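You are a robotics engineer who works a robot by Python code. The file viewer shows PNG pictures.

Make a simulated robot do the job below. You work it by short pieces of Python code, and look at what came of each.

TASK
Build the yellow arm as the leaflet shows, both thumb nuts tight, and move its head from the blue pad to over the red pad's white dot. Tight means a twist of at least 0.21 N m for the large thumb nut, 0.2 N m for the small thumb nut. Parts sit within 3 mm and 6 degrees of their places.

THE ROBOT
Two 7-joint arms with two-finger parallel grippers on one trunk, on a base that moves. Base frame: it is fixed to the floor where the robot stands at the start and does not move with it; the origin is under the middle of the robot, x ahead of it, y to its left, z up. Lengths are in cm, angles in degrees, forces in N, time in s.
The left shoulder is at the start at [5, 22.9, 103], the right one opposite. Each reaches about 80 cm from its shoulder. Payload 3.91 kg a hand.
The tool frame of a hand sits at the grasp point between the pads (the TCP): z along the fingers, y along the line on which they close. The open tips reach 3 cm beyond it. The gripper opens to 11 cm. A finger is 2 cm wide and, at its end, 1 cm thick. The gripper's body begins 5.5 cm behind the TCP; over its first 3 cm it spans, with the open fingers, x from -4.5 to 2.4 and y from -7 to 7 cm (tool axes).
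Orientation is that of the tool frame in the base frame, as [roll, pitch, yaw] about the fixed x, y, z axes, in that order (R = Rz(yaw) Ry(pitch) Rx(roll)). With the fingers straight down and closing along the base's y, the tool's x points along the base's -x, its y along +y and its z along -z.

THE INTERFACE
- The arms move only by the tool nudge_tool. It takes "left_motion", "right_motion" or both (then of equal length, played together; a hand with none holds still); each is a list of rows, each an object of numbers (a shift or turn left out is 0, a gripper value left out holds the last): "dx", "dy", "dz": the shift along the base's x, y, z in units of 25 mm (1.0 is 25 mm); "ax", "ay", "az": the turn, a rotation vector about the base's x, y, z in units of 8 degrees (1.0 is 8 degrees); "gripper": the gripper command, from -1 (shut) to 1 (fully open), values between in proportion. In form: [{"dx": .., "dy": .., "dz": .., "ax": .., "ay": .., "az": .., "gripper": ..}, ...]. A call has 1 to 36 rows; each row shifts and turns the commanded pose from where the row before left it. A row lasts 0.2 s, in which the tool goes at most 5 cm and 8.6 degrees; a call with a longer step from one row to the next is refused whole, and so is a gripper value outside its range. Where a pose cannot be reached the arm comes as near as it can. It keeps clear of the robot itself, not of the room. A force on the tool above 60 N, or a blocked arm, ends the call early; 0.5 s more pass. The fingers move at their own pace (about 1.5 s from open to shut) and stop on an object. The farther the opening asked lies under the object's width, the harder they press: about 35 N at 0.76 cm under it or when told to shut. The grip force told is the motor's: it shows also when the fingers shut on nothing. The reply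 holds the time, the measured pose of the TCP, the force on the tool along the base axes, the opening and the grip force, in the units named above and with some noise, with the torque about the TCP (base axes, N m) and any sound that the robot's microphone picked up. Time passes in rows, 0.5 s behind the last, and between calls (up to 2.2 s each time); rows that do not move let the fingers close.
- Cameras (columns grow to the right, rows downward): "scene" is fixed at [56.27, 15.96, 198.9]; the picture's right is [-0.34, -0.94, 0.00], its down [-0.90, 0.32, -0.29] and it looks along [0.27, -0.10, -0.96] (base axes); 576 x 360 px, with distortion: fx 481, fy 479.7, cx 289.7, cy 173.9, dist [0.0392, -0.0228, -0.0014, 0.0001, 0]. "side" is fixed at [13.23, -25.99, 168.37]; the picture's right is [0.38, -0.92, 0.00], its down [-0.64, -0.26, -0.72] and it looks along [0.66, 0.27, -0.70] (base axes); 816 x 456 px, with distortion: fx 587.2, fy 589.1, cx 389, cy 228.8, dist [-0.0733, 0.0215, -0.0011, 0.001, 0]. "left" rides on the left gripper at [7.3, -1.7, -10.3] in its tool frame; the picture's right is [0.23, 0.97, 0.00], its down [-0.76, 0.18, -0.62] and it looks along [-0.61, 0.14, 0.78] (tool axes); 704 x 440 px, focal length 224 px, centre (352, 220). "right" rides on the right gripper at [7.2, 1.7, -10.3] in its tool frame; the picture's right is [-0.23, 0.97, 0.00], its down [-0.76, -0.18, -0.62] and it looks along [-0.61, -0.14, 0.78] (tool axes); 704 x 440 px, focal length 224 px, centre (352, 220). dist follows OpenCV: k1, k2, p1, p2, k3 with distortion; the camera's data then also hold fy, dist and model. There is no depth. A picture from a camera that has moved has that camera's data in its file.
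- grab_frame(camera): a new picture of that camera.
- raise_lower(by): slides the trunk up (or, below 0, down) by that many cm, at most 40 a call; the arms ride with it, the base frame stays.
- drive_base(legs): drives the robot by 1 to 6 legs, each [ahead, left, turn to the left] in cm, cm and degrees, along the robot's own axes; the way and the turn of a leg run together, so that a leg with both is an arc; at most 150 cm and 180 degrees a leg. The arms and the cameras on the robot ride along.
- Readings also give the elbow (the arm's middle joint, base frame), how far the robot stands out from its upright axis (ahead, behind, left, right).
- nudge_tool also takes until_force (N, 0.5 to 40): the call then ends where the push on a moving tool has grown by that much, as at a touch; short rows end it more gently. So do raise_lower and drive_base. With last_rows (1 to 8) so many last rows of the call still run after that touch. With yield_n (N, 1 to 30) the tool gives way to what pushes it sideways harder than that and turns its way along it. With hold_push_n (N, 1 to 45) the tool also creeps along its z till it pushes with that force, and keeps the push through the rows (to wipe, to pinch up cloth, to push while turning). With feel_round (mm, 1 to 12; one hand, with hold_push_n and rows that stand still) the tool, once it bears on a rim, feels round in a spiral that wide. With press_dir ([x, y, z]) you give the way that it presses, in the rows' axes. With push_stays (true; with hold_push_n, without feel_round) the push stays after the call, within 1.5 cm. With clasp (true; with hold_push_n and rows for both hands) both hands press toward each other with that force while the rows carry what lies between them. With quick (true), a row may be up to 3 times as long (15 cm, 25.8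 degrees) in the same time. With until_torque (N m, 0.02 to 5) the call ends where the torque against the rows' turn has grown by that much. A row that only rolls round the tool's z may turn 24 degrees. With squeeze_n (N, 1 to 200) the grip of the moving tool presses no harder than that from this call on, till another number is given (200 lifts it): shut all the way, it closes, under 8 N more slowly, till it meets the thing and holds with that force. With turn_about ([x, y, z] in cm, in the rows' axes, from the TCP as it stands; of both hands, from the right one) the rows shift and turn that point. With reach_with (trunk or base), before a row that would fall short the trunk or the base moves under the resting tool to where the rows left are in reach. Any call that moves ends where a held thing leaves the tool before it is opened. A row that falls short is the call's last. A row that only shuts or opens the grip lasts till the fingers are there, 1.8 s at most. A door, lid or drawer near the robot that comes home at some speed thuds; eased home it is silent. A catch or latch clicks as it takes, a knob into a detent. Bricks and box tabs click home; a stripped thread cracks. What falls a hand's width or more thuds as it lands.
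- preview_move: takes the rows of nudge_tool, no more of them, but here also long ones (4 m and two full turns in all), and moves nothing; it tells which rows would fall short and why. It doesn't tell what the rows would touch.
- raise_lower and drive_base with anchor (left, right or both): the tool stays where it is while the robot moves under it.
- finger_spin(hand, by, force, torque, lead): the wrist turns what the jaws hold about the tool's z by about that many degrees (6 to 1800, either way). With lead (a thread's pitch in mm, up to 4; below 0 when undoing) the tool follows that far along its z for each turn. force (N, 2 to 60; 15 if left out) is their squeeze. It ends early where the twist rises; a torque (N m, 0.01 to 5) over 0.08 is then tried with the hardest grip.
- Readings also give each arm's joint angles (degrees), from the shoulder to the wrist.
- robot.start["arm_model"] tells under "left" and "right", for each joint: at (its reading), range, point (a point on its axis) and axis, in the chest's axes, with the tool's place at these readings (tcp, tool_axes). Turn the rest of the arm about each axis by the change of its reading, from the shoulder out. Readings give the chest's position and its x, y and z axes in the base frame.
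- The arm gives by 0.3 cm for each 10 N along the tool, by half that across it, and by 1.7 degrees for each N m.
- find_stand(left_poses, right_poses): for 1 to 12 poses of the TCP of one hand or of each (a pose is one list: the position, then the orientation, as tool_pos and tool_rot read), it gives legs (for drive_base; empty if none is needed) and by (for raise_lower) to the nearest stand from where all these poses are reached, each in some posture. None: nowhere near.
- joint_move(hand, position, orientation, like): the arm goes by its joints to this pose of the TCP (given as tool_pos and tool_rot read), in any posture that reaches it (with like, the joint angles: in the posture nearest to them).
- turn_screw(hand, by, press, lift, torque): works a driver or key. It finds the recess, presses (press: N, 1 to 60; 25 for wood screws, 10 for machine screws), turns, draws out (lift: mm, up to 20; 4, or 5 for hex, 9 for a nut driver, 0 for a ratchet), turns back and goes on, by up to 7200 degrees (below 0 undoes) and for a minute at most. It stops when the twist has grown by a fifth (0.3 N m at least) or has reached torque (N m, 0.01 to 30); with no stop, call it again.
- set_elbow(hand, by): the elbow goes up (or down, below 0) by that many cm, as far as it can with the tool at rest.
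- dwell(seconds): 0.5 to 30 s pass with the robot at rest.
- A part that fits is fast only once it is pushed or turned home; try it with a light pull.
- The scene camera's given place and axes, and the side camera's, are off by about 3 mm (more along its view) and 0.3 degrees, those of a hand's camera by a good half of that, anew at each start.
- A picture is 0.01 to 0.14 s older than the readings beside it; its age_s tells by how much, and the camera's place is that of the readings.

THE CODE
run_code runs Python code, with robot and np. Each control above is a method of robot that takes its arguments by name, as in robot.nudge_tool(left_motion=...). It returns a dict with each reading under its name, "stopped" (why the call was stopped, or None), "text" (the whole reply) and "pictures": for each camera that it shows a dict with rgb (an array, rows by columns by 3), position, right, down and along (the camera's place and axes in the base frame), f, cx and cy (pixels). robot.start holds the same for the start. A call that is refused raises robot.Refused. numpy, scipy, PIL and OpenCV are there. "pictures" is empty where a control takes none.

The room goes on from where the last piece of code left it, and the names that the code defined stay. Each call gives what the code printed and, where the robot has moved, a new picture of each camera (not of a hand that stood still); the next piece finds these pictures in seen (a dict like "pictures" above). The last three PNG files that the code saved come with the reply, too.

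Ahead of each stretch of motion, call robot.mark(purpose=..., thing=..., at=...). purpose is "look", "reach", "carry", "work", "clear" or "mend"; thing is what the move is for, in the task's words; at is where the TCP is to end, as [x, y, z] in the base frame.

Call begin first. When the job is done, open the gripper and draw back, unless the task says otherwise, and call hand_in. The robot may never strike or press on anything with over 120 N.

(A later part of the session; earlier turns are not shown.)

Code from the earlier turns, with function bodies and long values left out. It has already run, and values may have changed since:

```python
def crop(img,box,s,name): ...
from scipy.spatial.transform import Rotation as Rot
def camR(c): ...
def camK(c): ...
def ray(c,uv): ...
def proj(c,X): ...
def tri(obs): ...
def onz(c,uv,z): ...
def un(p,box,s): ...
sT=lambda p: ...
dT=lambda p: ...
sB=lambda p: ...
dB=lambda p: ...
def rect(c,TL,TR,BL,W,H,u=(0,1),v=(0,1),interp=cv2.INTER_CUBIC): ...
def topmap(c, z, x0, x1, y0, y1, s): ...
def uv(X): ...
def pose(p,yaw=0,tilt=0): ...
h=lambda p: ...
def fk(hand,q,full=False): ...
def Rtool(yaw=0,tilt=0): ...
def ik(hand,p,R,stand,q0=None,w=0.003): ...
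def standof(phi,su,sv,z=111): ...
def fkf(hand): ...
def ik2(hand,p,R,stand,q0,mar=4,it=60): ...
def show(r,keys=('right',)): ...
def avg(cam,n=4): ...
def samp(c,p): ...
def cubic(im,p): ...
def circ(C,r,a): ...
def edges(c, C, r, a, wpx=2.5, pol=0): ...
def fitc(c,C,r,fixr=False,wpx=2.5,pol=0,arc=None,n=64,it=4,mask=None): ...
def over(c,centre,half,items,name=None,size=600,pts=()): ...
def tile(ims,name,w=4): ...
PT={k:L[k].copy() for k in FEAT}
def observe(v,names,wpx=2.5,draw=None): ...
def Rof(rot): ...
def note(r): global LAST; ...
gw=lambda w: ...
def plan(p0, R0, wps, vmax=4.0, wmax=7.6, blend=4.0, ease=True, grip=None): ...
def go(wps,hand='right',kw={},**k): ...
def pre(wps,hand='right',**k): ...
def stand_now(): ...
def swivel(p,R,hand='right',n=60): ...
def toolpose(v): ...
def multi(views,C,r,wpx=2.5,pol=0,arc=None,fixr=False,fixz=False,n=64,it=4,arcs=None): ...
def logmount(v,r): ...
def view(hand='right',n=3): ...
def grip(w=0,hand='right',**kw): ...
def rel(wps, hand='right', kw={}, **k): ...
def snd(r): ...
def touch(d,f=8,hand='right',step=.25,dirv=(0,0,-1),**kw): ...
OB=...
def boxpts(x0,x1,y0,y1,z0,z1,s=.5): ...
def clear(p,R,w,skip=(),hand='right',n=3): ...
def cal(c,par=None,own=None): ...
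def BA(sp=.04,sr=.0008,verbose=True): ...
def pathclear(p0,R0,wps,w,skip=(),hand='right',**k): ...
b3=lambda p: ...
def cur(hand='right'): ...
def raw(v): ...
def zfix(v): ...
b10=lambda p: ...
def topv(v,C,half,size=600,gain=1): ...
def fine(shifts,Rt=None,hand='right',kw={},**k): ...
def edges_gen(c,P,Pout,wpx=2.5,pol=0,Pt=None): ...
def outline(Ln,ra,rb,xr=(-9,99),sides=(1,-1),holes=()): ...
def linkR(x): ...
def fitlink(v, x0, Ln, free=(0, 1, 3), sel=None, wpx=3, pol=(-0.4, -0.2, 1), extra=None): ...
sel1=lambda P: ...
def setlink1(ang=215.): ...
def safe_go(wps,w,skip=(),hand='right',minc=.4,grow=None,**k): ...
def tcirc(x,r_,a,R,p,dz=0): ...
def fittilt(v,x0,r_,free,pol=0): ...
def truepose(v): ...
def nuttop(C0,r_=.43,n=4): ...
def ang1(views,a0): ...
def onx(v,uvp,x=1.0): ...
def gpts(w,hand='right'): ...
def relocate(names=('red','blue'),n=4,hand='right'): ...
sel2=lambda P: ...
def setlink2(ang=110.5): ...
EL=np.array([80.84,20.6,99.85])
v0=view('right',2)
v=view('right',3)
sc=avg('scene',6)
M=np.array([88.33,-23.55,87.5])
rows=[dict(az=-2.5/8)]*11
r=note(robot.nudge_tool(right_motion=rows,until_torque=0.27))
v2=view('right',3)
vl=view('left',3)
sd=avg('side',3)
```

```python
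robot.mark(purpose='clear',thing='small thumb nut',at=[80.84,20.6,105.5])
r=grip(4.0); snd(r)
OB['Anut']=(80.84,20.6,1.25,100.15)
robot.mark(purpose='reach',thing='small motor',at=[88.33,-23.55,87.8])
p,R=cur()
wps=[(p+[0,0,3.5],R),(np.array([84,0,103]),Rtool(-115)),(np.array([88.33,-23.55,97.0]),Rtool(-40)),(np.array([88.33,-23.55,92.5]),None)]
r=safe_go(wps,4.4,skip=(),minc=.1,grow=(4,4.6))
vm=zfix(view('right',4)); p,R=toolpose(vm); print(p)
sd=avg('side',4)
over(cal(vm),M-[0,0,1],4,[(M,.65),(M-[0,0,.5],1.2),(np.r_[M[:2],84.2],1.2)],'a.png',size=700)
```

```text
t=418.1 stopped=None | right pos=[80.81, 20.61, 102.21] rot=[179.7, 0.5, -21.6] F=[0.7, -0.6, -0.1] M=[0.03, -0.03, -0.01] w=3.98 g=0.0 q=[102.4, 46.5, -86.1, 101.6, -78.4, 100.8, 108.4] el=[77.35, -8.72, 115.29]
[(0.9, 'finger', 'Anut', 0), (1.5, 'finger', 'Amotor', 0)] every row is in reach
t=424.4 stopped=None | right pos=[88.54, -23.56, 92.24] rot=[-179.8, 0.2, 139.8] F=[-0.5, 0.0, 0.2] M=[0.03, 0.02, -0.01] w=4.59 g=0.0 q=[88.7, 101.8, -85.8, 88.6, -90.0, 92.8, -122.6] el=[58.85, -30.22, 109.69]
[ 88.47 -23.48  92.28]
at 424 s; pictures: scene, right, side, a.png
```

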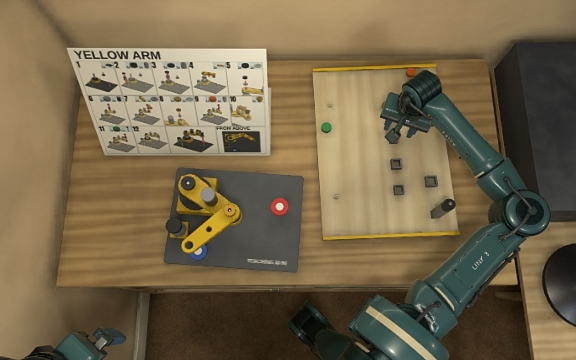

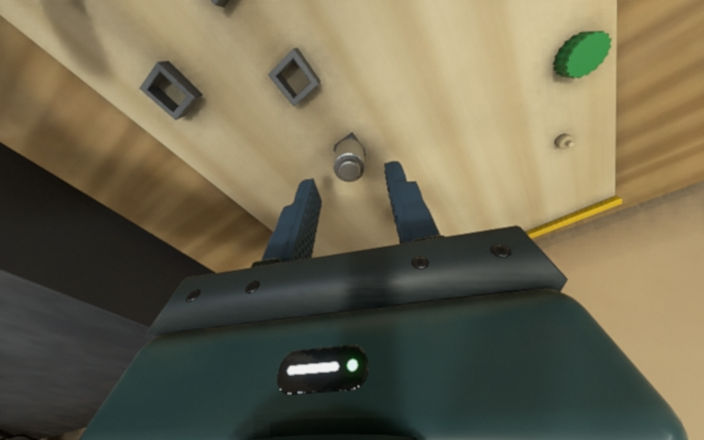

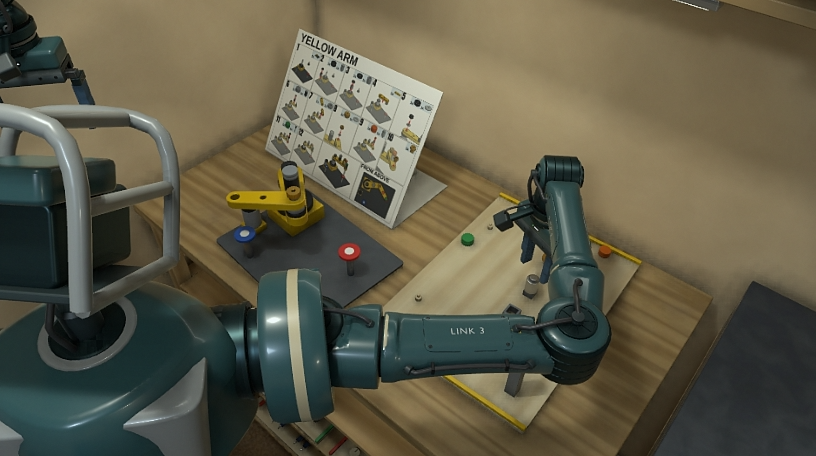

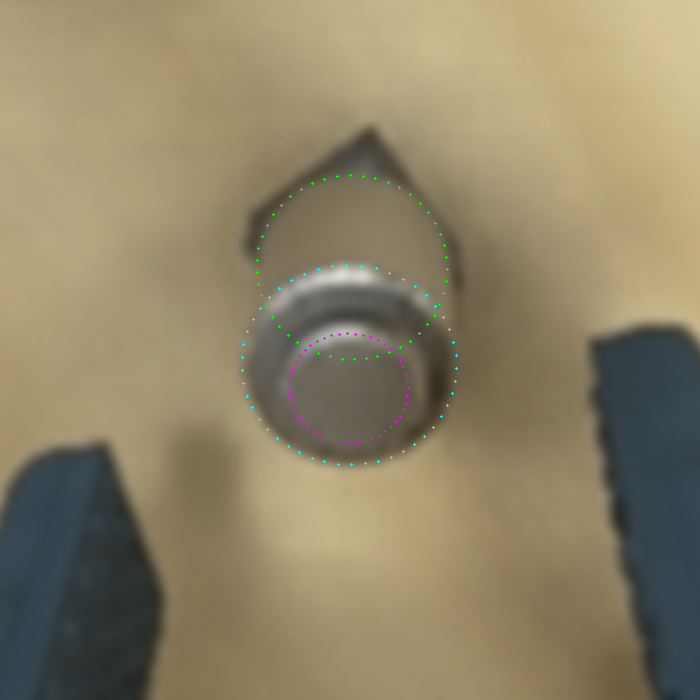

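```python
C,r_,med=multi([vm,sd],[88.33,-23.55,87.0],1.2,arcs=[[(-130,50)],[(-80,100)]]); print(C,r_,med)
f=fitc(cal(vm),[88.33,-23.55,87.0],1.2,arc=[(-150,70)],fixr=False); print(f['C'],f['r'],f['inl'])
f=fitc(cal(vm),[88.33,-23.55,87.0],1.2,arc=[(-150,70)],fixr=True); print(f['C'],f['r'],f['inl'])
d=np.r_[f['C'][:2]-p[:2],0]*.85; print(d)
r=rel([d+[0,0,-1.5],d+[0,0,-4.35]],vmax=2.5)
vm2=zfix(view('right',4)); p,R=toolpose(vm2); print(p)
C,r_,med=multi([vm,vm2],[88.33,-23.55,87.0],1.2,arc=[(-150,70)]); print(C,r_,med,R.T@(C-p))
over(cal(vm2),C-[0,0,1],4,[(C,r_),(np.r_[C[:2],84.2],r_)],'a.png',size=700)
```

```text
[ 88.32 -23.53  87.21] 1.1149505990893283 0.10822034686024004
[ 88.36 -23.6   87.  ] 1.151613333736412 1.0
[ 88.33 -23.55  87.  ] 1.1999804301046917 0.8
[-0.12 -0.06  0.  ]
t=425.6 stopped=None | right pos=[88.25, -23.51, 88.08] rot=[-179.9, 0.2, 139.8] F=[0.7, 0.3, -0.6] M=[-0.01, 0.01, -0.01] w=4.59 g=0.1 q=[85.1, 102.1, -90.7, 89.0, -89.0, 84.5, -122.4] el=[58.96, -30.42, 110.16]
[ 88.33 -23.6   88.1 ]
[ 88.12 -23.23  87.91] 1.0900369577351414 0.0832767118405163 [0.4  0.15 0.19]
at 426 s; pictures: scene, right, side, a.png
```

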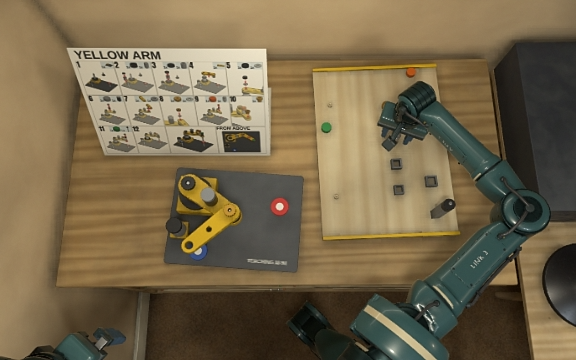

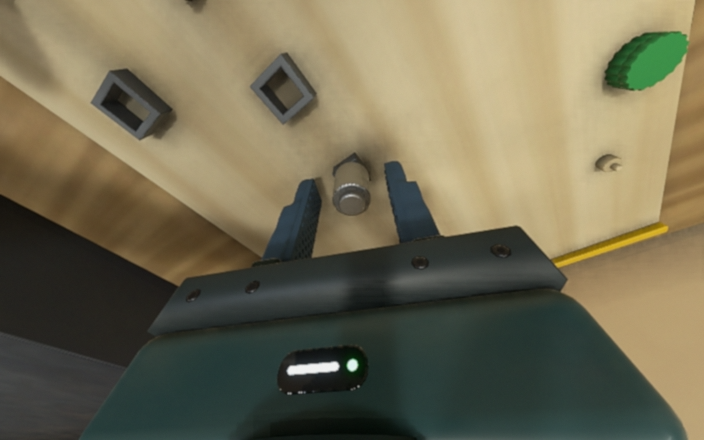

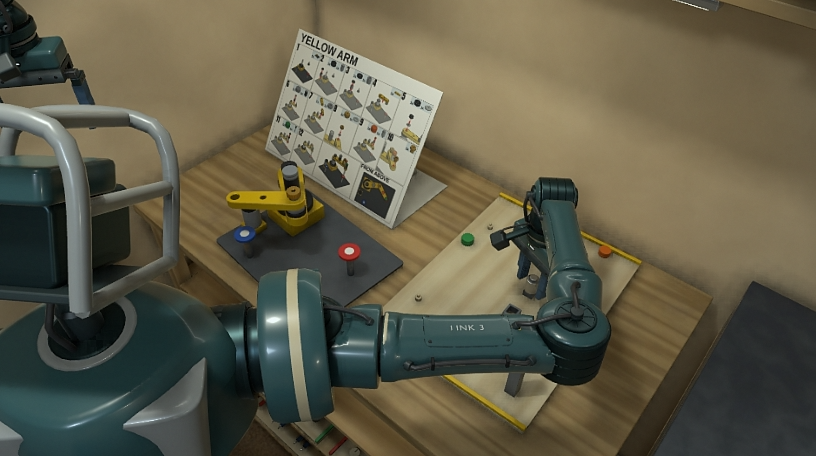

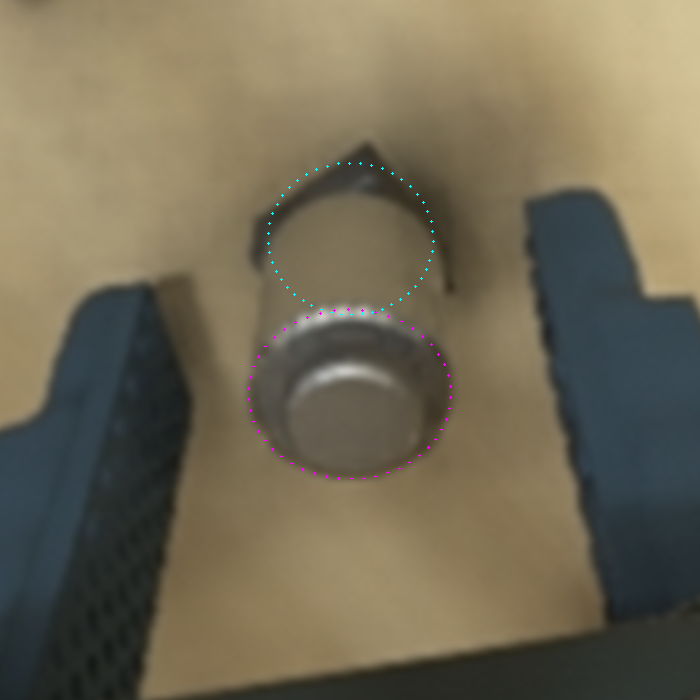

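```python
for q in (vm,vm2):
    pq,Rq=toolpose(q)
    f=fitc(cal(q),[88.33,-23.55,84.25],1.2,arc=[(80,200)],fixr=True); print('foot',f['C'],f['inl'],Rq.T@(f['C']-pq))
C1,r1,med=multi([vm,vm2,sd],[88.33,-23.55,87.6],.72,arcs=[[(60,220)],[(60,220)],[(100,260)]],pol=0); print(C1,r1,med)
sd2=avg('side',4)
tile([over(cal(q),M-[0,0,1],3,[([88.35,-23.57,87.7],.7),([88.35,-23.57,87.2],1.05),([88.35,-23.57,84.25],1.18)],size=500) for q in (vm,vm2,sd)],'a.png',3)
```

```text
foot [ 88.32 -23.5   84.25] 0.8636363636363636 [ 0.11 -0.11  8.03]
foot [ 88.42 -23.61  84.25] 1.0 [-0.07  0.05  3.85]
[ 88.49 -23.72  87.39] 0.7496621961086755 0.14316777565239594
at 426 s; pictures: a.png
```

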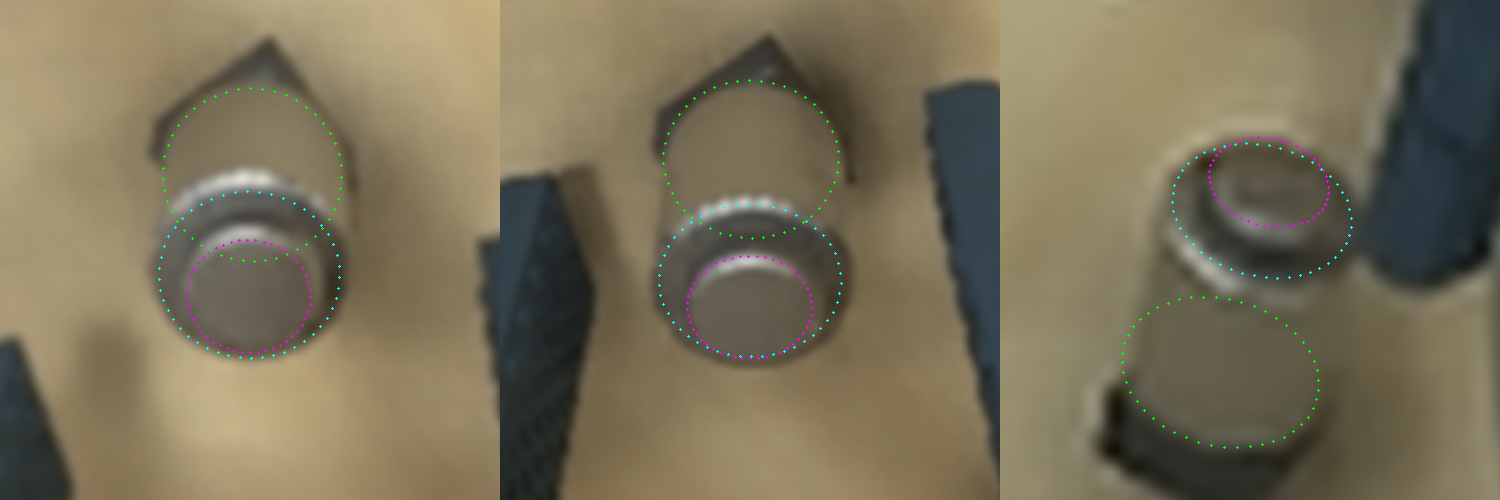

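```python
r=grip(0); snd(r)
assert 2.0<r['right_width']<2.6
vg=zfix(view('right',4)); p,R=toolpose(vg); pg=p.copy()
f=fitc(cal(vg),[p[0],p[1],84.25],1.2,arc=[(80,200)],fixr=True); SM=R.T@(f['C']-p); print(p,'foot tool',SM,f['inl'])
OB.pop('smmotor'); OB['hold3']=(88.35,-23.57,1.5,84.25)
robot.mark(purpose='carry',thing='small motor',at=[78.8,26.0,102.4])
p,R=cur(); H=PT['A2mid']
wps=[(p+[0,0,6],R),(np.array([83,2,106]),None),(np.array([79.6,19,108.3]),None),(np.r_[H[:2],107.3],Rtool(-40))]
r=safe_go(wps,2.4,skip=(),minc=.2)
v,p,R=relocate(('red','blue','A2mid','A2end','cap0'),4); print('true',p,Rot.from_matrix(R).as_euler('xyz',degrees=True),'raw',toolpose(v)[0])
vl=view('left',3); sd=avg('side',3)
ft=p+R@SM; print('foot',ft)
tile([over(cal(q),ft,4.5,[(ft,1.2),(ft-[0,0,1.3],.55),(H,.58)],size=500) for q in (v,vl,sd)],'a.png',3)
```

```text
t=426.4 stopped=None | right pos=[88.24, -23.51, 88.09] rot=[-179.9, 0.2, 139.8] F=[0.1, -0.2, 0.5] M=[0.02, -0.02, 0.01] w=2.24 g=34.9 q=[85.1, 102.1, -90.7, 89.1, -89.0, 84.5, -122.4] el=[58.96, -30.42, 110.16]
[ 88.31 -23.59  88.11] foot tool [-0.09  0.02  3.86] 0.9545454545454546
[(1.9, 'finger', 'hold3', 0), (2.9, 'finger', 'hold3', 0)] every row is in reach
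t=430.2 stopped=None | right pos=[78.72, 26.06, 107.28] rot=[-179.9, -0.5, 139.7] F=[-0.6, -0.1, 0.1] M=[0.0, -0.01, -0.01] w=2.24 g=35.0 q=[111.6, 35.3, -89.1, 92.6, -71.1, 102.2, -49.8] el=[76.6, -3.38, 119.55]
landmarks ['A2mid']
true [ 78.76  25.93 107.29] [-179.98   -0.35  139.86] raw [ 78.79  25.94 107.3 ]
foot [ 78.83  25.9  103.44]
at 430 s; pictures: scene, right, side, a.png
```

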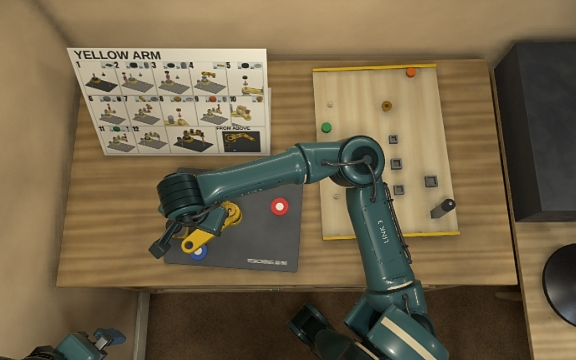

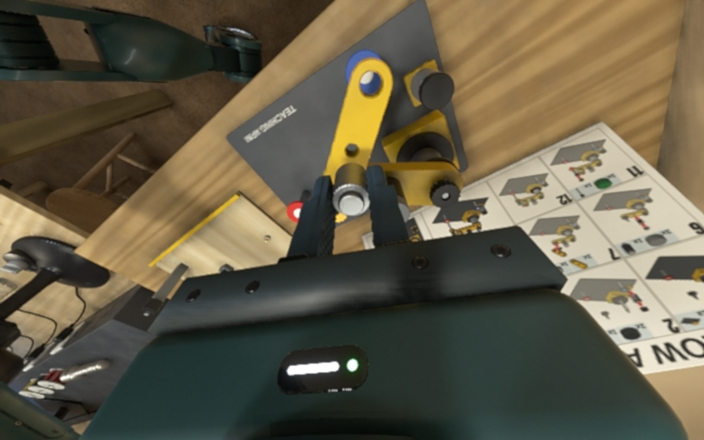

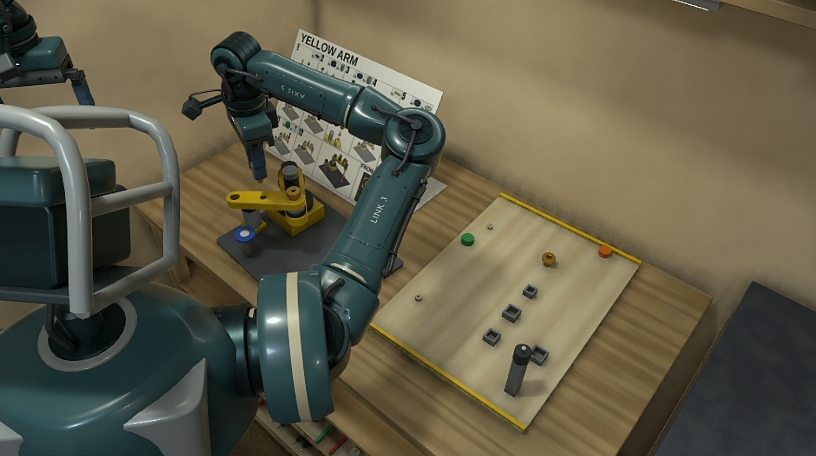

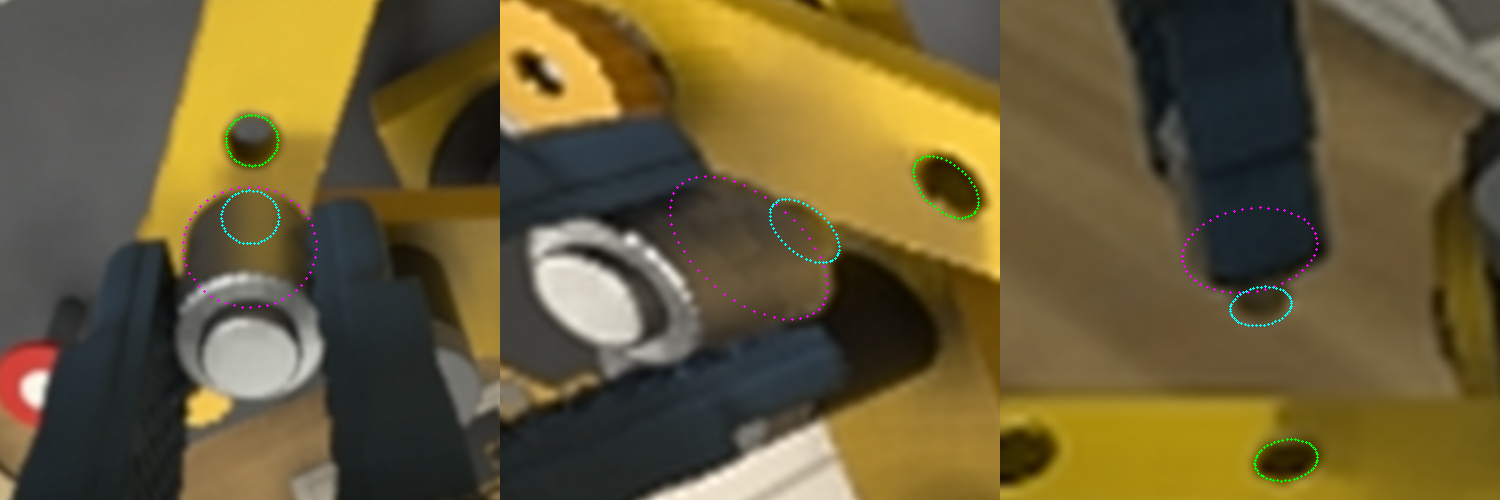

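```python
vr=raw(v); pr,Rr=toolpose(vr)
h=fitc(cal(vr),H,.58,wpx=3); print('hole',h['C'],h['r'],h['inl'],'tool',Rr.T@(h['C']-pr))
for rr in (1.13,1.16):
    f=fitc(cal(vr),pr+Rr@SM,rr,arc=[(70,210)],fixr=True); print(rr,'foot',f['C'],f['inl'],Rr.T@(f['C']-pr))
f=fitc(cal(vr),pr+Rr@SM,1.15,arc=[(60,220)]); print('free foot',f['C'],f['r'],f['inl'],Rr.T@(f['C']-pr))
# boss top
for dz in (3.25,3.35,3.45):
    b=fitc(cal(vr),pr+Rr@(SM-[0,0,dz]),.7,wpx=3); print(dz,'boss',Rr.T@(b['C']-pr),b['r'],b['inl'])
Cb,rb,med=multi([v,vl],p+R@(SM-[0,0,3.35]),.7); print('boss 2 views',Cb,rb,med,R.T@(Cb-p))
hl=fitc(cal(vl),H,.58,wpx=3); print('hole left',hl['C']-H)
fl=fitc(cal(vl),ft,1.15,arc=[(160,290)],fixr=True); print('foot left',fl['C'],fl['inl'])
```

```text
hole [78.82 25.99 98.47] 0.6307631222633399 0.953125 tool [-0.04  0.07  8.83]
1.13 foot [ 78.83  25.94 103.44] 0.92 [-0.05  0.03  3.86]
1.16 foot [ 78.86  25.91 103.44] 0.92 [-0.09  0.03  3.86]
free foot [ 78.87  25.9  103.44] 1.1706571159306287 0.7931034482758621 [-0.1   0.03  3.86]
3.25 boss [-0.2  -0.01  0.61] 0.7247428471380972 0.71875
3.35 boss [-0.13  0.01  0.51] 0.7182798241366923 0.71875
3.45 boss [-0.07  0.03  0.41] 0.7139820177995465 0.703125
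boss 2 views [ 78.94  25.77 106.6 ] 0.7183600750634852 0.15554224348328777 [-0.24 -0.01  0.69]
hole left [-0.14  0.07  0.  ]
foot left [ 78.66  25.93 103.44] 0.5833333333333334
at 430 s; pictures: none, as the robot has not moved
```

```python
e0=fitc(cal(vr),PT['A2end'],.82,wpx=3,pol=0); print('end',e0['C'],e0['r'],e0['inl'])
r=rel([[-0.02,0.05,-1.5],[-0.02,0.05,-3.4]],vmax=2.0)
v2=view('right',4); vr2=raw(v2); pr2,Rr2=toolpose(vr2)
e1=fitc(cal(vr2),e0['C'],e0['r'],wpx=3); print('end',e1['C'],e1['r'],e1['inl'])
SM=np.array([-0.07,0.03,3.86]); ft2=pr2+Rr2@SM; hole2=h['C']+e1['C']-e0['C']; print('foot',ft2,'hole',hole2,'need',hole2[:2]-ft2[:2])
vl=view('left',3); sd=avg('side',3)
tile([over(cal(q),ft2,3.5,[(ft2,1.15),(ft2-[0,0,1.0],.55),(H,.58)],size=450) for q in (vr2,vl,sd)]+[over(cal(q),ft2,3.5,[],size=450) for q in (vr2,vl,sd)],'a.png',3)
```

```text
end [76.98 30.86 98.47] 0.8821379540360582 0.703125
t=431.4 stopped=None | right pos=[78.69, 26.07, 103.96] rot=[180.0, -0.5, 139.7] F=[0.9, 0.4, 0.3] M=[0.02, 0.03, 0.04] w=2.24 g=35.0 q=[108.4, 36.5, -90.3, 95.8, -73.8, 98.8, -48.8] el=[77.02, -3.52, 117.77]
end [76.99 30.82 98.47] 0.870966080134908 0.609375
foot [ 78.82  25.97 100.16] hole [78.82 25.96 98.47] need [ 0.   -0.01]
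at 431 s; pictures: scene, right, side, a.png
```

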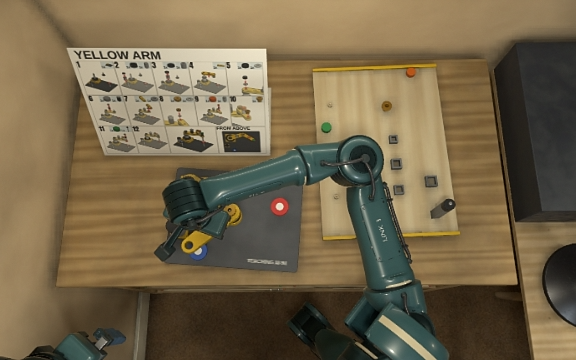

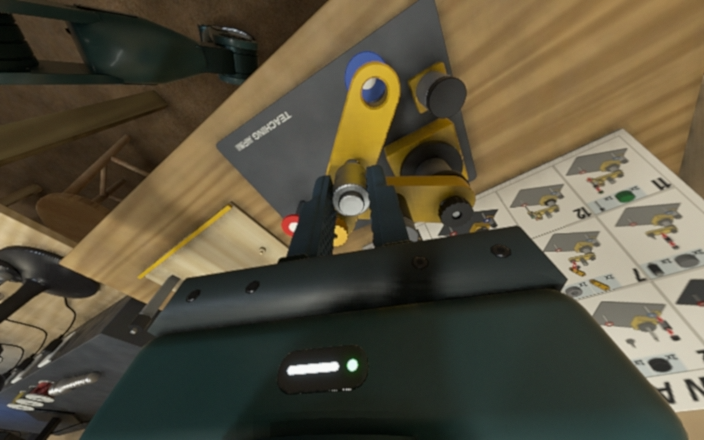

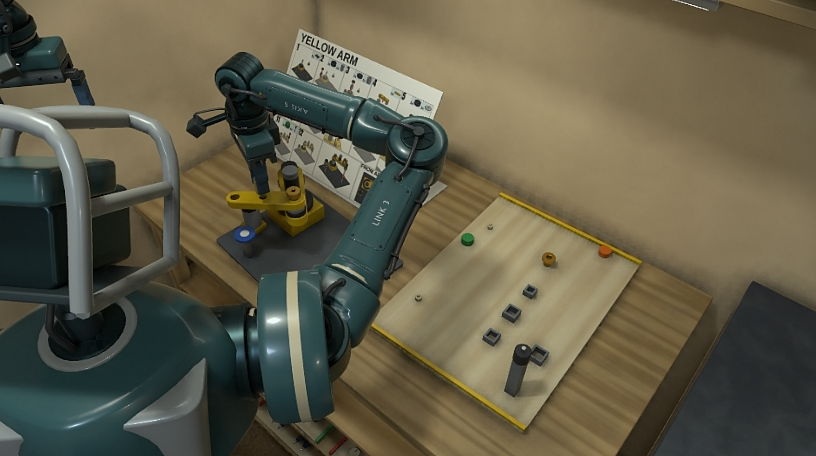

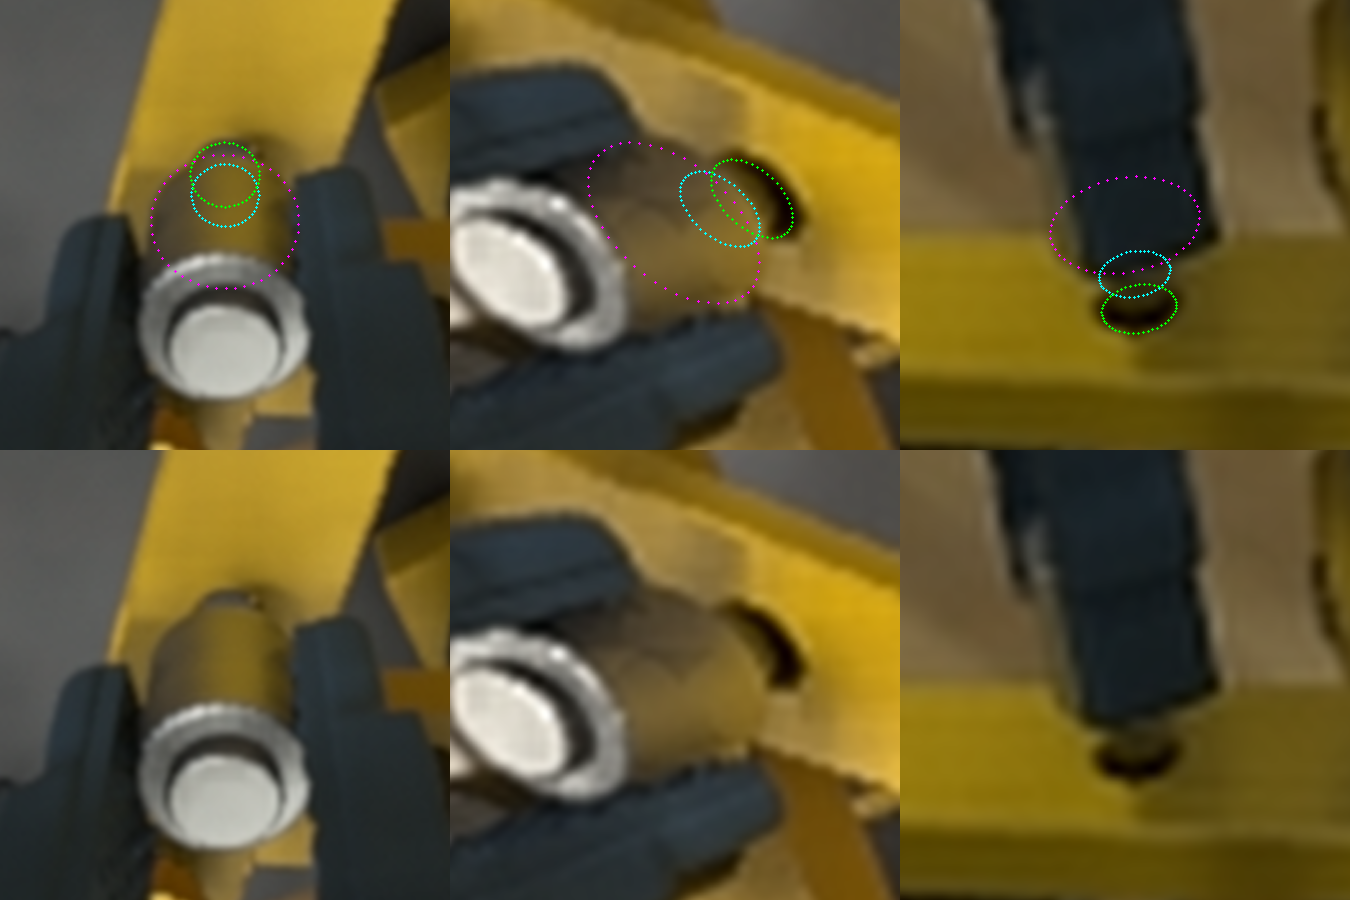

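```python
r=touch(2.2,9,step=.2)
v2=view('right',4); vr2=raw(v2); pr2,Rr2=toolpose(vr2); print(pr2, 'foot',pr2+Rr2@SM)
vl=view('left',3); sd=avg('side',3)
tile([over(cal(q),H+[0,0,1],3.5,[(H,1.15)],size=450) for q in (vr2,vl,sd)],'a.png',3)
```

```text
t=434.1 stopped=stopped in row 11 (right hand): the force on the tool changed by as much as was asked; the commanded pose now lies on the row's line, as far along as the tool got | right pos=[78.66, 26.06, 102.48] rot=[-179.9, -0.4, 139.7] F=[-1.9, 1.5, 1.2] M=[-0.01, -0.04, -0.01] w=2.24 g=35.3 q=[107.4, 36.9, -91.8, 97.0, -74.8, 96.7, -48.5] el=[77.4, -3.73, 117.23]
   >> heard: snap
   >> stopped in row 11 (right hand): the force on the tool changed by as much as was asked; the commanded pose now lies on the row's line, as far along as the tool got
[ 78.71  25.98 102.48] foot [78.77 25.97 98.62]
at 434 s; pictures: scene, right, side, a.png
```

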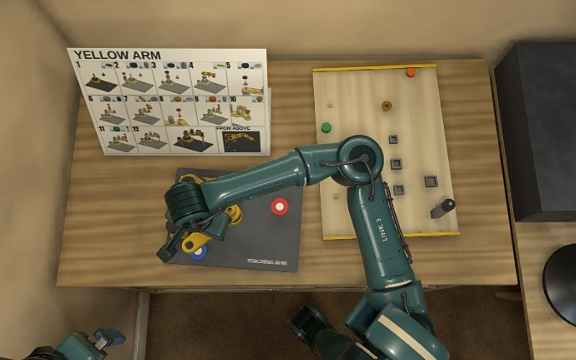

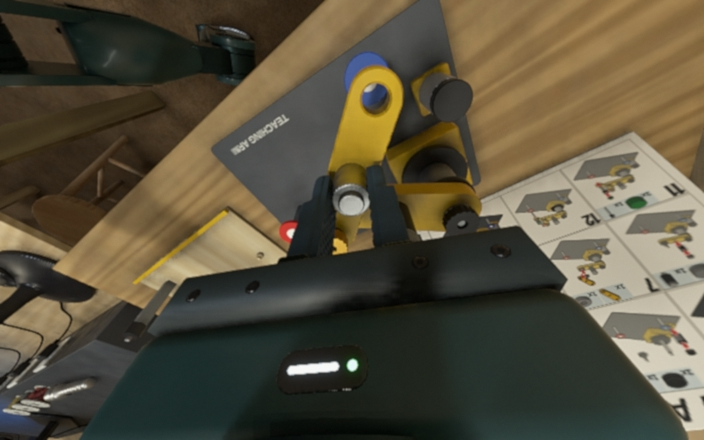

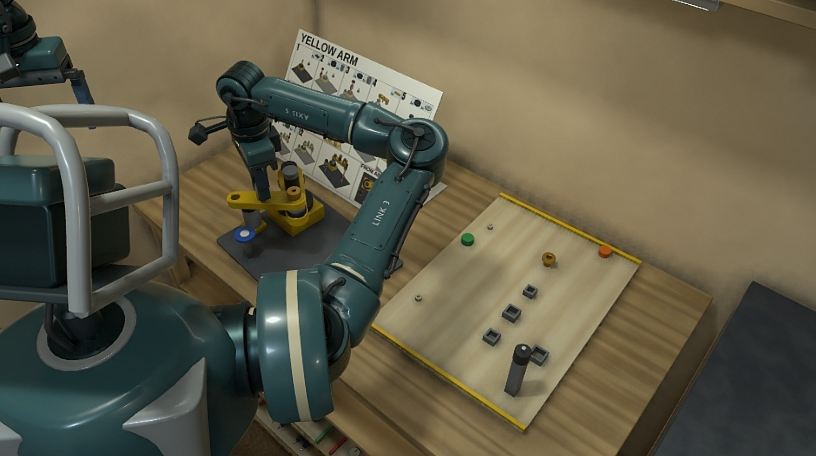

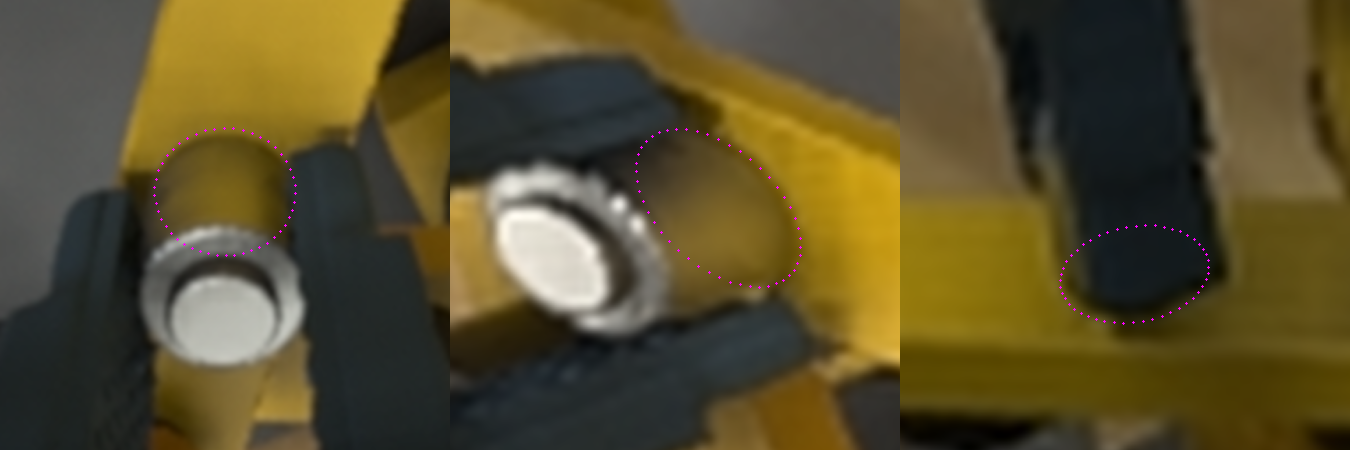

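```python
sc=avg('scene',6); sd=avg('side',6)
O=np.array([104.3,-35.45,83.95])
C,r_,med=multi([sc,sd],O,1.2,arcs=[[(-150,100)],[(-90,90)]]); print(C,r_,med)
rimb=np.array([[OB['rim%d'%i][0],OB['rim%d'%i][1],83.5] for i in range(30,60)])
tile([over(cal(q),O,4,[(O,1.2),(np.r_[O[:2],82.86],1.2),rimb],size=450) for q in (sc,sd)]+[over(cal(q),O,4,[],size=450) for q in (sc,sd)],'a.png',2)
p,R=cur()
def tcp_for(C,yaw,tilt,back=.35,low=83.05):
    R=Rtool(yaw,tilt); t=np.radians(tilt); tip=np.r_[C[:2]+back*np.array([np.cos(np.radians(yaw)),np.sin(np.radians(yaw))]),low+np.sin(t)*1.0]
    return tip-R@[0,0,3],R
for yaw in (-22,-30):
  for tilt in (14,17,20):
    T,Rt=tcp_for(O,yaw,tilt); print(yaw,tilt,T,Rt[:,2]); pre([(p+[0,0,4],R),(np.array([86,5,104]),None),(T+[-1,0.5,5],Rt),(T,None)])
```

```text
[104.56 -35.48  83.71] 1.3607499774745573 0.1883464352277176
-22 14 [103.95 -35.31  86.2 ] [ 0.22 -0.09 -0.97]
21 right hand would fall short: row 19, 20 (row 19: joint 7 at its end (1 is at the shoulder); short by 0.9 cm and 0.0 degrees; the last pose is in reach with the trunk moved by -5.0 cm; with reach_with the robot looks for a place from which the rows are in reach)
-22 17 [103.81 -35.25  86.21] [ 0.27 -0.11 -0.96]
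21 right hand would fall short: row 20 (row 20: joint 7 at its end (1 is at the shoulder); short by 0.8 cm and 0.0 degrees; another posture of the arm reaches the last pose; with reach_with the robot looks for a place from which the rows are in reach)
-22 20 [103.67 -35.2   86.21] [ 0.32 -0.13 -0.94]
21 every row is in reach
-30 14 [103.97 -35.26  86.2 ] [ 0.21 -0.12 -0.97]
21 right hand would fall short: row 21 (row 21: joint 7 at its end (1 is at the shoulder); short by 0.7 cm and 0.0 degrees; the last pose is in reach with the trunk moved by -5.0 cm; with reach_with the robot looks for a place from which the rows are in reach)
-30 17 [103.84 -35.19  86.21] [ 0.25 -0.15 -0.96]
21 every row is in reach
-30 20 [103.71 -35.11  86.21] [ 0.3  -0.17 -0.94]
21 every row is in reach
at 434 s; pictures: scene, side, a.png
```

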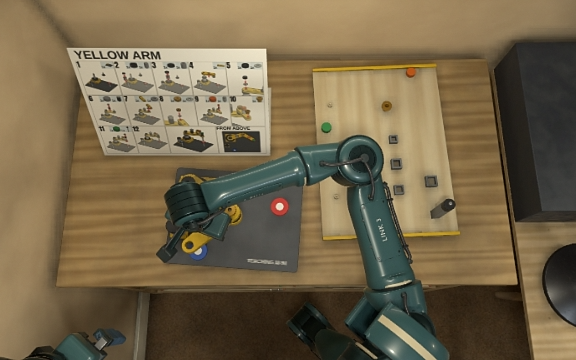

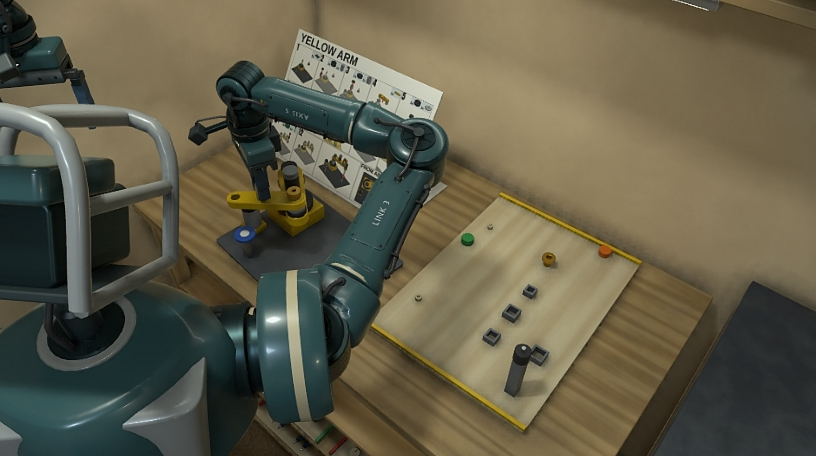

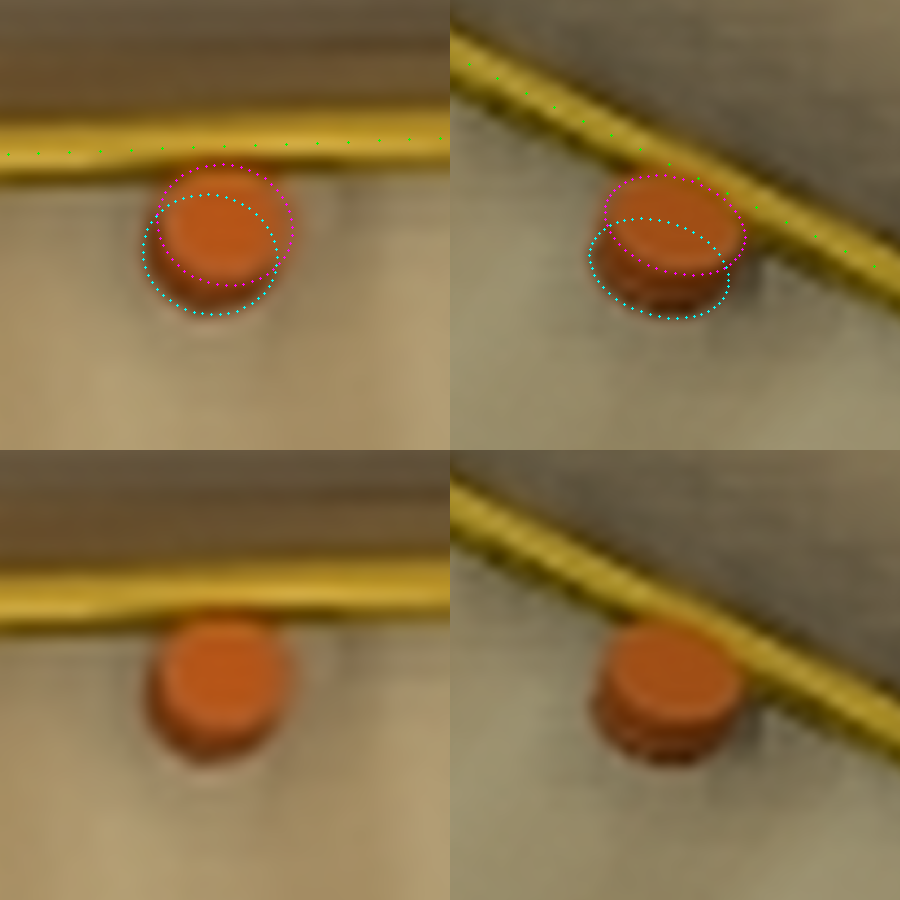

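```python
robot.mark(purpose='clear',thing='small motor',at=[78.7,26.0,106.5])
r=grip(3.7); snd(r)
vrel=view('right',3); vl=view('left',3)
Cb,rb,med=multi([raw(vrel),vl],[78.8,26.0,101.8],.71); print('boss',Cb,rb,med)
OB['Amot2']=(78.8,26.0,1.15,101.9)
T,RO=tcp_for(O,-27,20,back=.2)
robot.mark(purpose='reach',thing='orange cap',at=[float(x) for x in T.round(1)])
p,R=cur()
wps=[(p+[0,0,5],R),(np.array([82,14,106.5]),None),(np.array([96,-22,97]),None),(T+[-1.6,0.8,7],RO),(T+[-.8,0.4,3.6],None)]
r=safe_go(wps,3.7,skip=(),minc=.1)
vo=zfix(view('right',4)); p,R=toolpose(vo); print(p)
rimb=np.array([[OB['rim%d'%i][0],OB['rim%d'%i][1],83.5] for i in range(30,60)])
over(cal(vo),O,4,[(O,1.2),(np.r_[O[:2],82.86],1.2),rimb],'a.png',size=700)
```

```text
t=434.8 stopped=None | right pos=[78.99, 25.99, 102.45] rot=[-179.9, -0.2, 139.6] F=[0.2, 0.2, 0.6] M=[0.0, 0.0, -0.01] w=3.75 g=0.1 q=[107.4, 37.0, -91.8, 97.0, -74.9, 96.7, -48.5] el=[77.52, -3.74, 117.13]
boss [ 78.88  25.93 101.72] 0.7694878541709229 0.16985131296819198
[(0.6, 'finger', 'Amot2', 0), (0.6, 'finger', 'Amot2', 0)] every row is in reach
t=439.2 stopped=None | right pos=[102.5, -34.77, 89.65] rot=[-179.8, 19.9, 153.3] F=[-0.6, 0.6, 0.4] M=[-0.02, 0.0, -0.01] w=3.75 g=0.2 q=[88.0, 84.1, -93.2, 45.5, -93.5, 67.4, -159.9] el=[67.72, -25.42, 109.47]
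[102.55 -34.71  89.66]
at 439 s; pictures: scene, right, side, a.png
```

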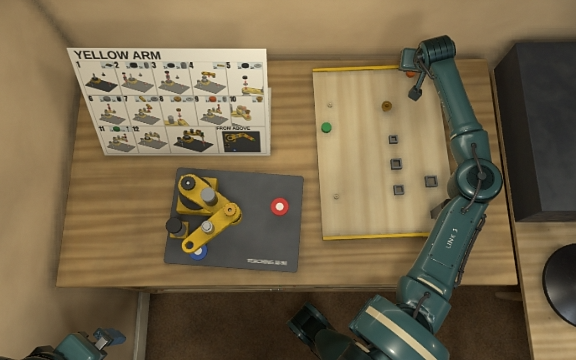

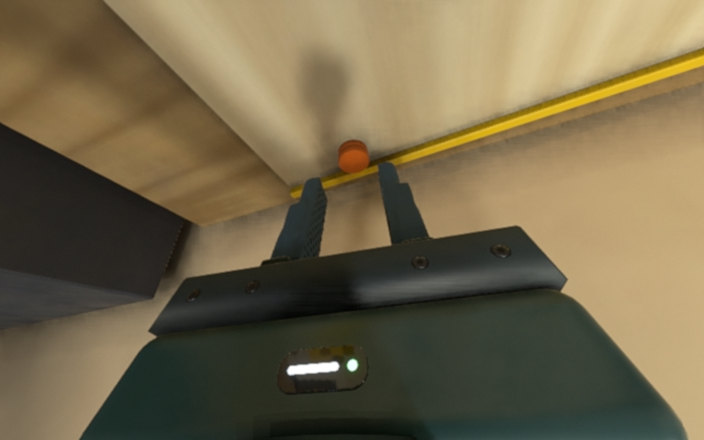

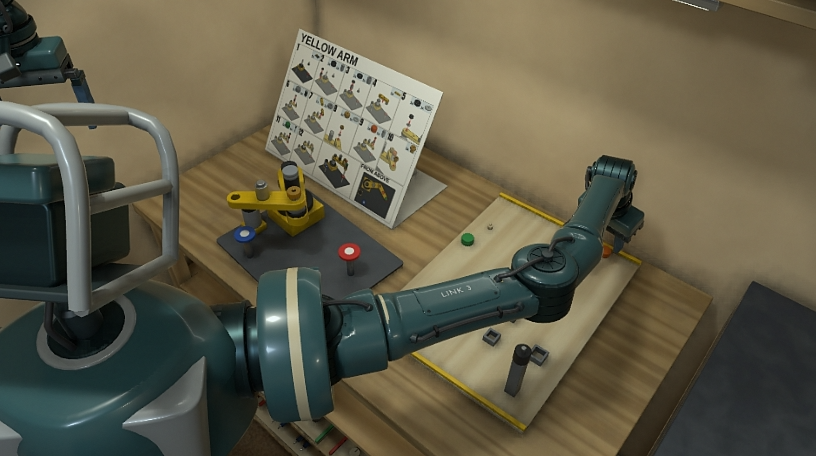

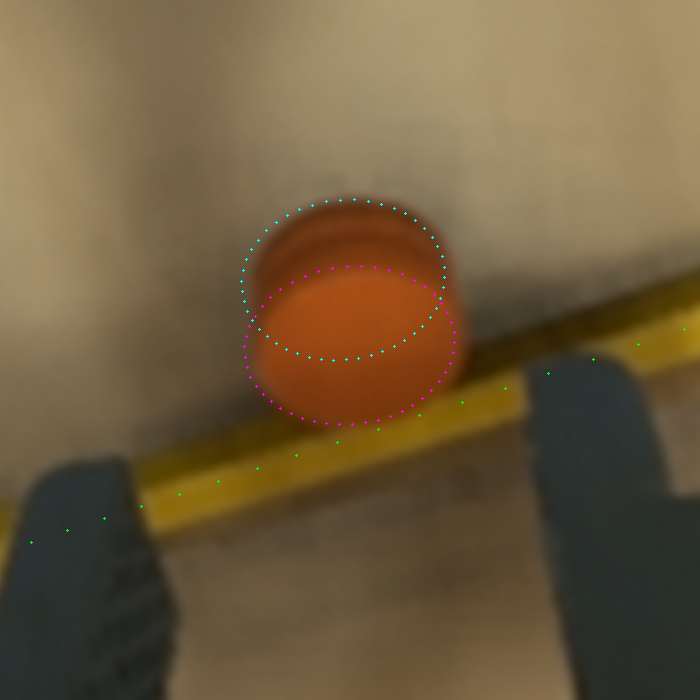

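```python
c_=cal(vo)
for z in (83.85,83.95,84.05):
    f=fitc(c_,[104.33,-35.35,z],1.2,wpx=3); print(z,f['C'],f['r'],f['inl'])
b=fitc(c_,[104.33,-35.35,82.86],1.15,wpx=2,arc=[(80,230)]); print('bottom',b['C'],b['r'],b['inl'])
# rim edges: pixel rows along a few columns
g=vo['f32']
for col in (420,450,500,560):
    prof=g[:,col,:]; yel=(prof[:,0]+prof[:,1])/2-prof[:,2]; 
    rows_=np.arange(90,175); s=yel[rows_]; 
    print(col,[(int(r_),int(g[r_,col,0]),int(g[r_,col,2])) for r_ in rows_ if g[r_,col,2]<45][:16])
im=over(c_,O,2.5,[],size=600); im=np.clip(im*1.6,0,255).astype(np.uint8)
tile([im,topv(vo,np.r_[O[:2],82.86],5,600,1.3)],'a.png',2)
```

```text
83.85 [104.5  -35.45  83.85] 1.2153181438717633 0.90625
83.95 [104.42 -35.39  83.95] 1.2061160544209044 0.90625
84.05 [104.34 -35.34  84.05] 1.1969139127911999 0.90625
bottom [104.33 -35.35  82.86] 1.1760091860034065 1.0
420 [(145, 99, 22), (146, 105, 13), (147, 109, 8), (148, 115, 6), (149, 134, 15), (150, 167, 35), (151, 189, 43), (152, 188, 32), (153, 186, 22), (154, 187, 22), (155, 188, 30), (156, 177, 40), (157, 145, 38), (158, 115, 37)]
450 [(134, 116, 41), (135, 120, 23), (136, 126, 14), (137, 128, 8), (138, 133, 7), (139, 153, 19), (140, 185, 41), (142, 203, 36), (143, 198, 23), (144, 200, 22), (145, 200, 28), (146, 192, 39), (147, 163, 41), (148, 125, 36), (149, 110, 42)]
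500 [(117, 126, 42), (118, 128, 22), (119, 132, 12), (120, 137, 9), (121, 142, 6), (122, 159, 14), (123, 193, 37), (125, 221, 41), (126, 214, 25), (127, 214, 19), (128, 215, 21), (129, 214, 31)]
560 [(97, 122, 36), (98, 125, 19), (99, 131, 13), (100, 138, 11), (101, 144, 9), (102, 161, 15), (103, 192, 34), (106, 219, 33), (107, 217, 27), (108, 218, 28), (109, 217, 32), (110, 214, 44)]
at 439 s; pictures: a.png
```

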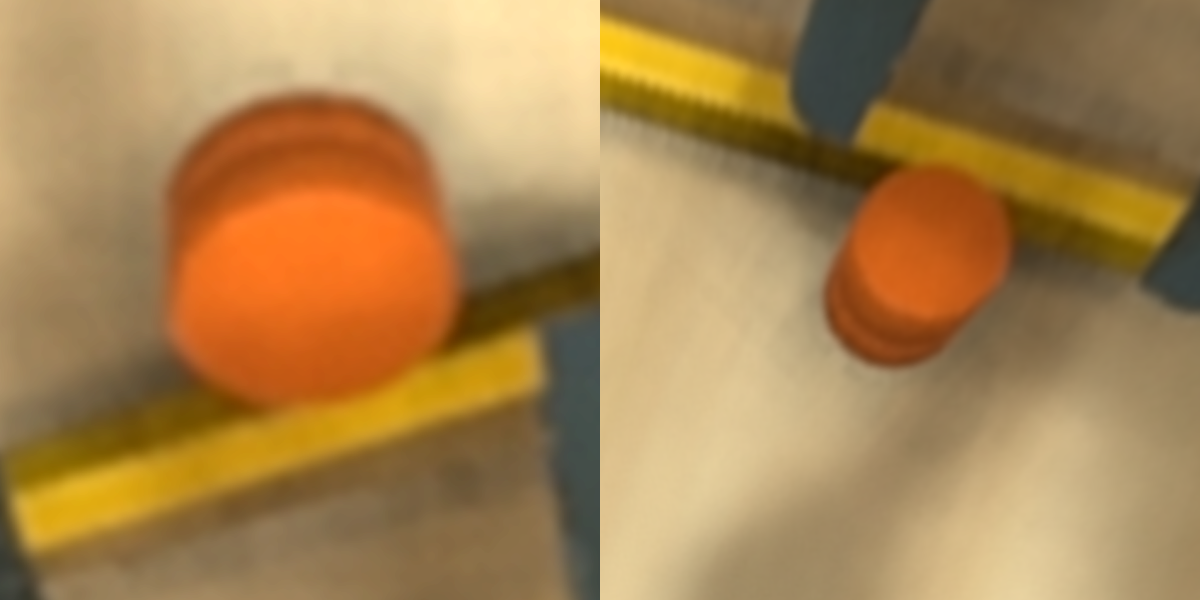

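```python
foot=np.array([onz(c_,uv_,82.86) for uv_ in [(420,144.3),(450,134.2),(500,117.0),(560,96.6)]]); print(foot)
dirv=foot[-1]-foot[0]; dirv/=np.linalg.norm(dirv); nrm=np.array([dirv[1],-dirv[0],0]); nrm*=np.sign(nrm[0]); print(np.degrees(np.arctan2(nrm[1],nrm[0])))
OC=np.array([104.33,-35.35,84.06]); print('gap centre to rim',(foot[0]-OC)@nrm)
for uv_ in [(420,149.5),(450,139.3),(500,122.3),(560,102.2)]:
    o,d=ray(c_,uv_); t=(foot[0]-o)@nrm/(d@nrm); print('rim top',(o+t*d)[2])
for back in (0,.15,.3):
    T,RO=tcp_for(OC,-26.7,19.9,back=back,low=83.03)
    for w in (3.75,3.3):
        X=np.array([[x,s*y,3] for x in np.linspace(-1,1,21) for y in (w/2,w/2+1) for s in (-1,1)])@RO.T+T
        a=(foot[0]-X)@nrm; b=X[:,2]-83.5; print(back,w,T,np.min(np.where((a>0)&(b>0),np.hypot(a,b),np.maximum(a,b))).round(2),X[:,2].min())
```

```text
[[107.44 -30.89  82.86]
 [108.13 -28.71  82.86]
 [109.15 -25.4   82.86]
 [110.25 -21.89  82.86]]
-17.31367950480391
gap centre to rim 1.6423648685985055
rim top 83.4085332300708
rim top 83.39136471229274
rim top 83.36529266308258
rim top 83.36426935204449
0 3.75 [103.42 -34.89  86.19] 0.32 83.03
0 3.3 [103.42 -34.89  86.19] 0.35 83.03
0.15 3.75 [103.55 -34.96  86.19] 0.23 83.03
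0.15 3.3 [103.55 -34.96  86.19] 0.25 83.03
0.3 3.75 [103.69 -35.03  86.19] 0.18 83.03
0.3 3.3 [103.69 -35.03  86.19] 0.19 83.03
at 439 s; pictures: none, as the robot has not moved
```

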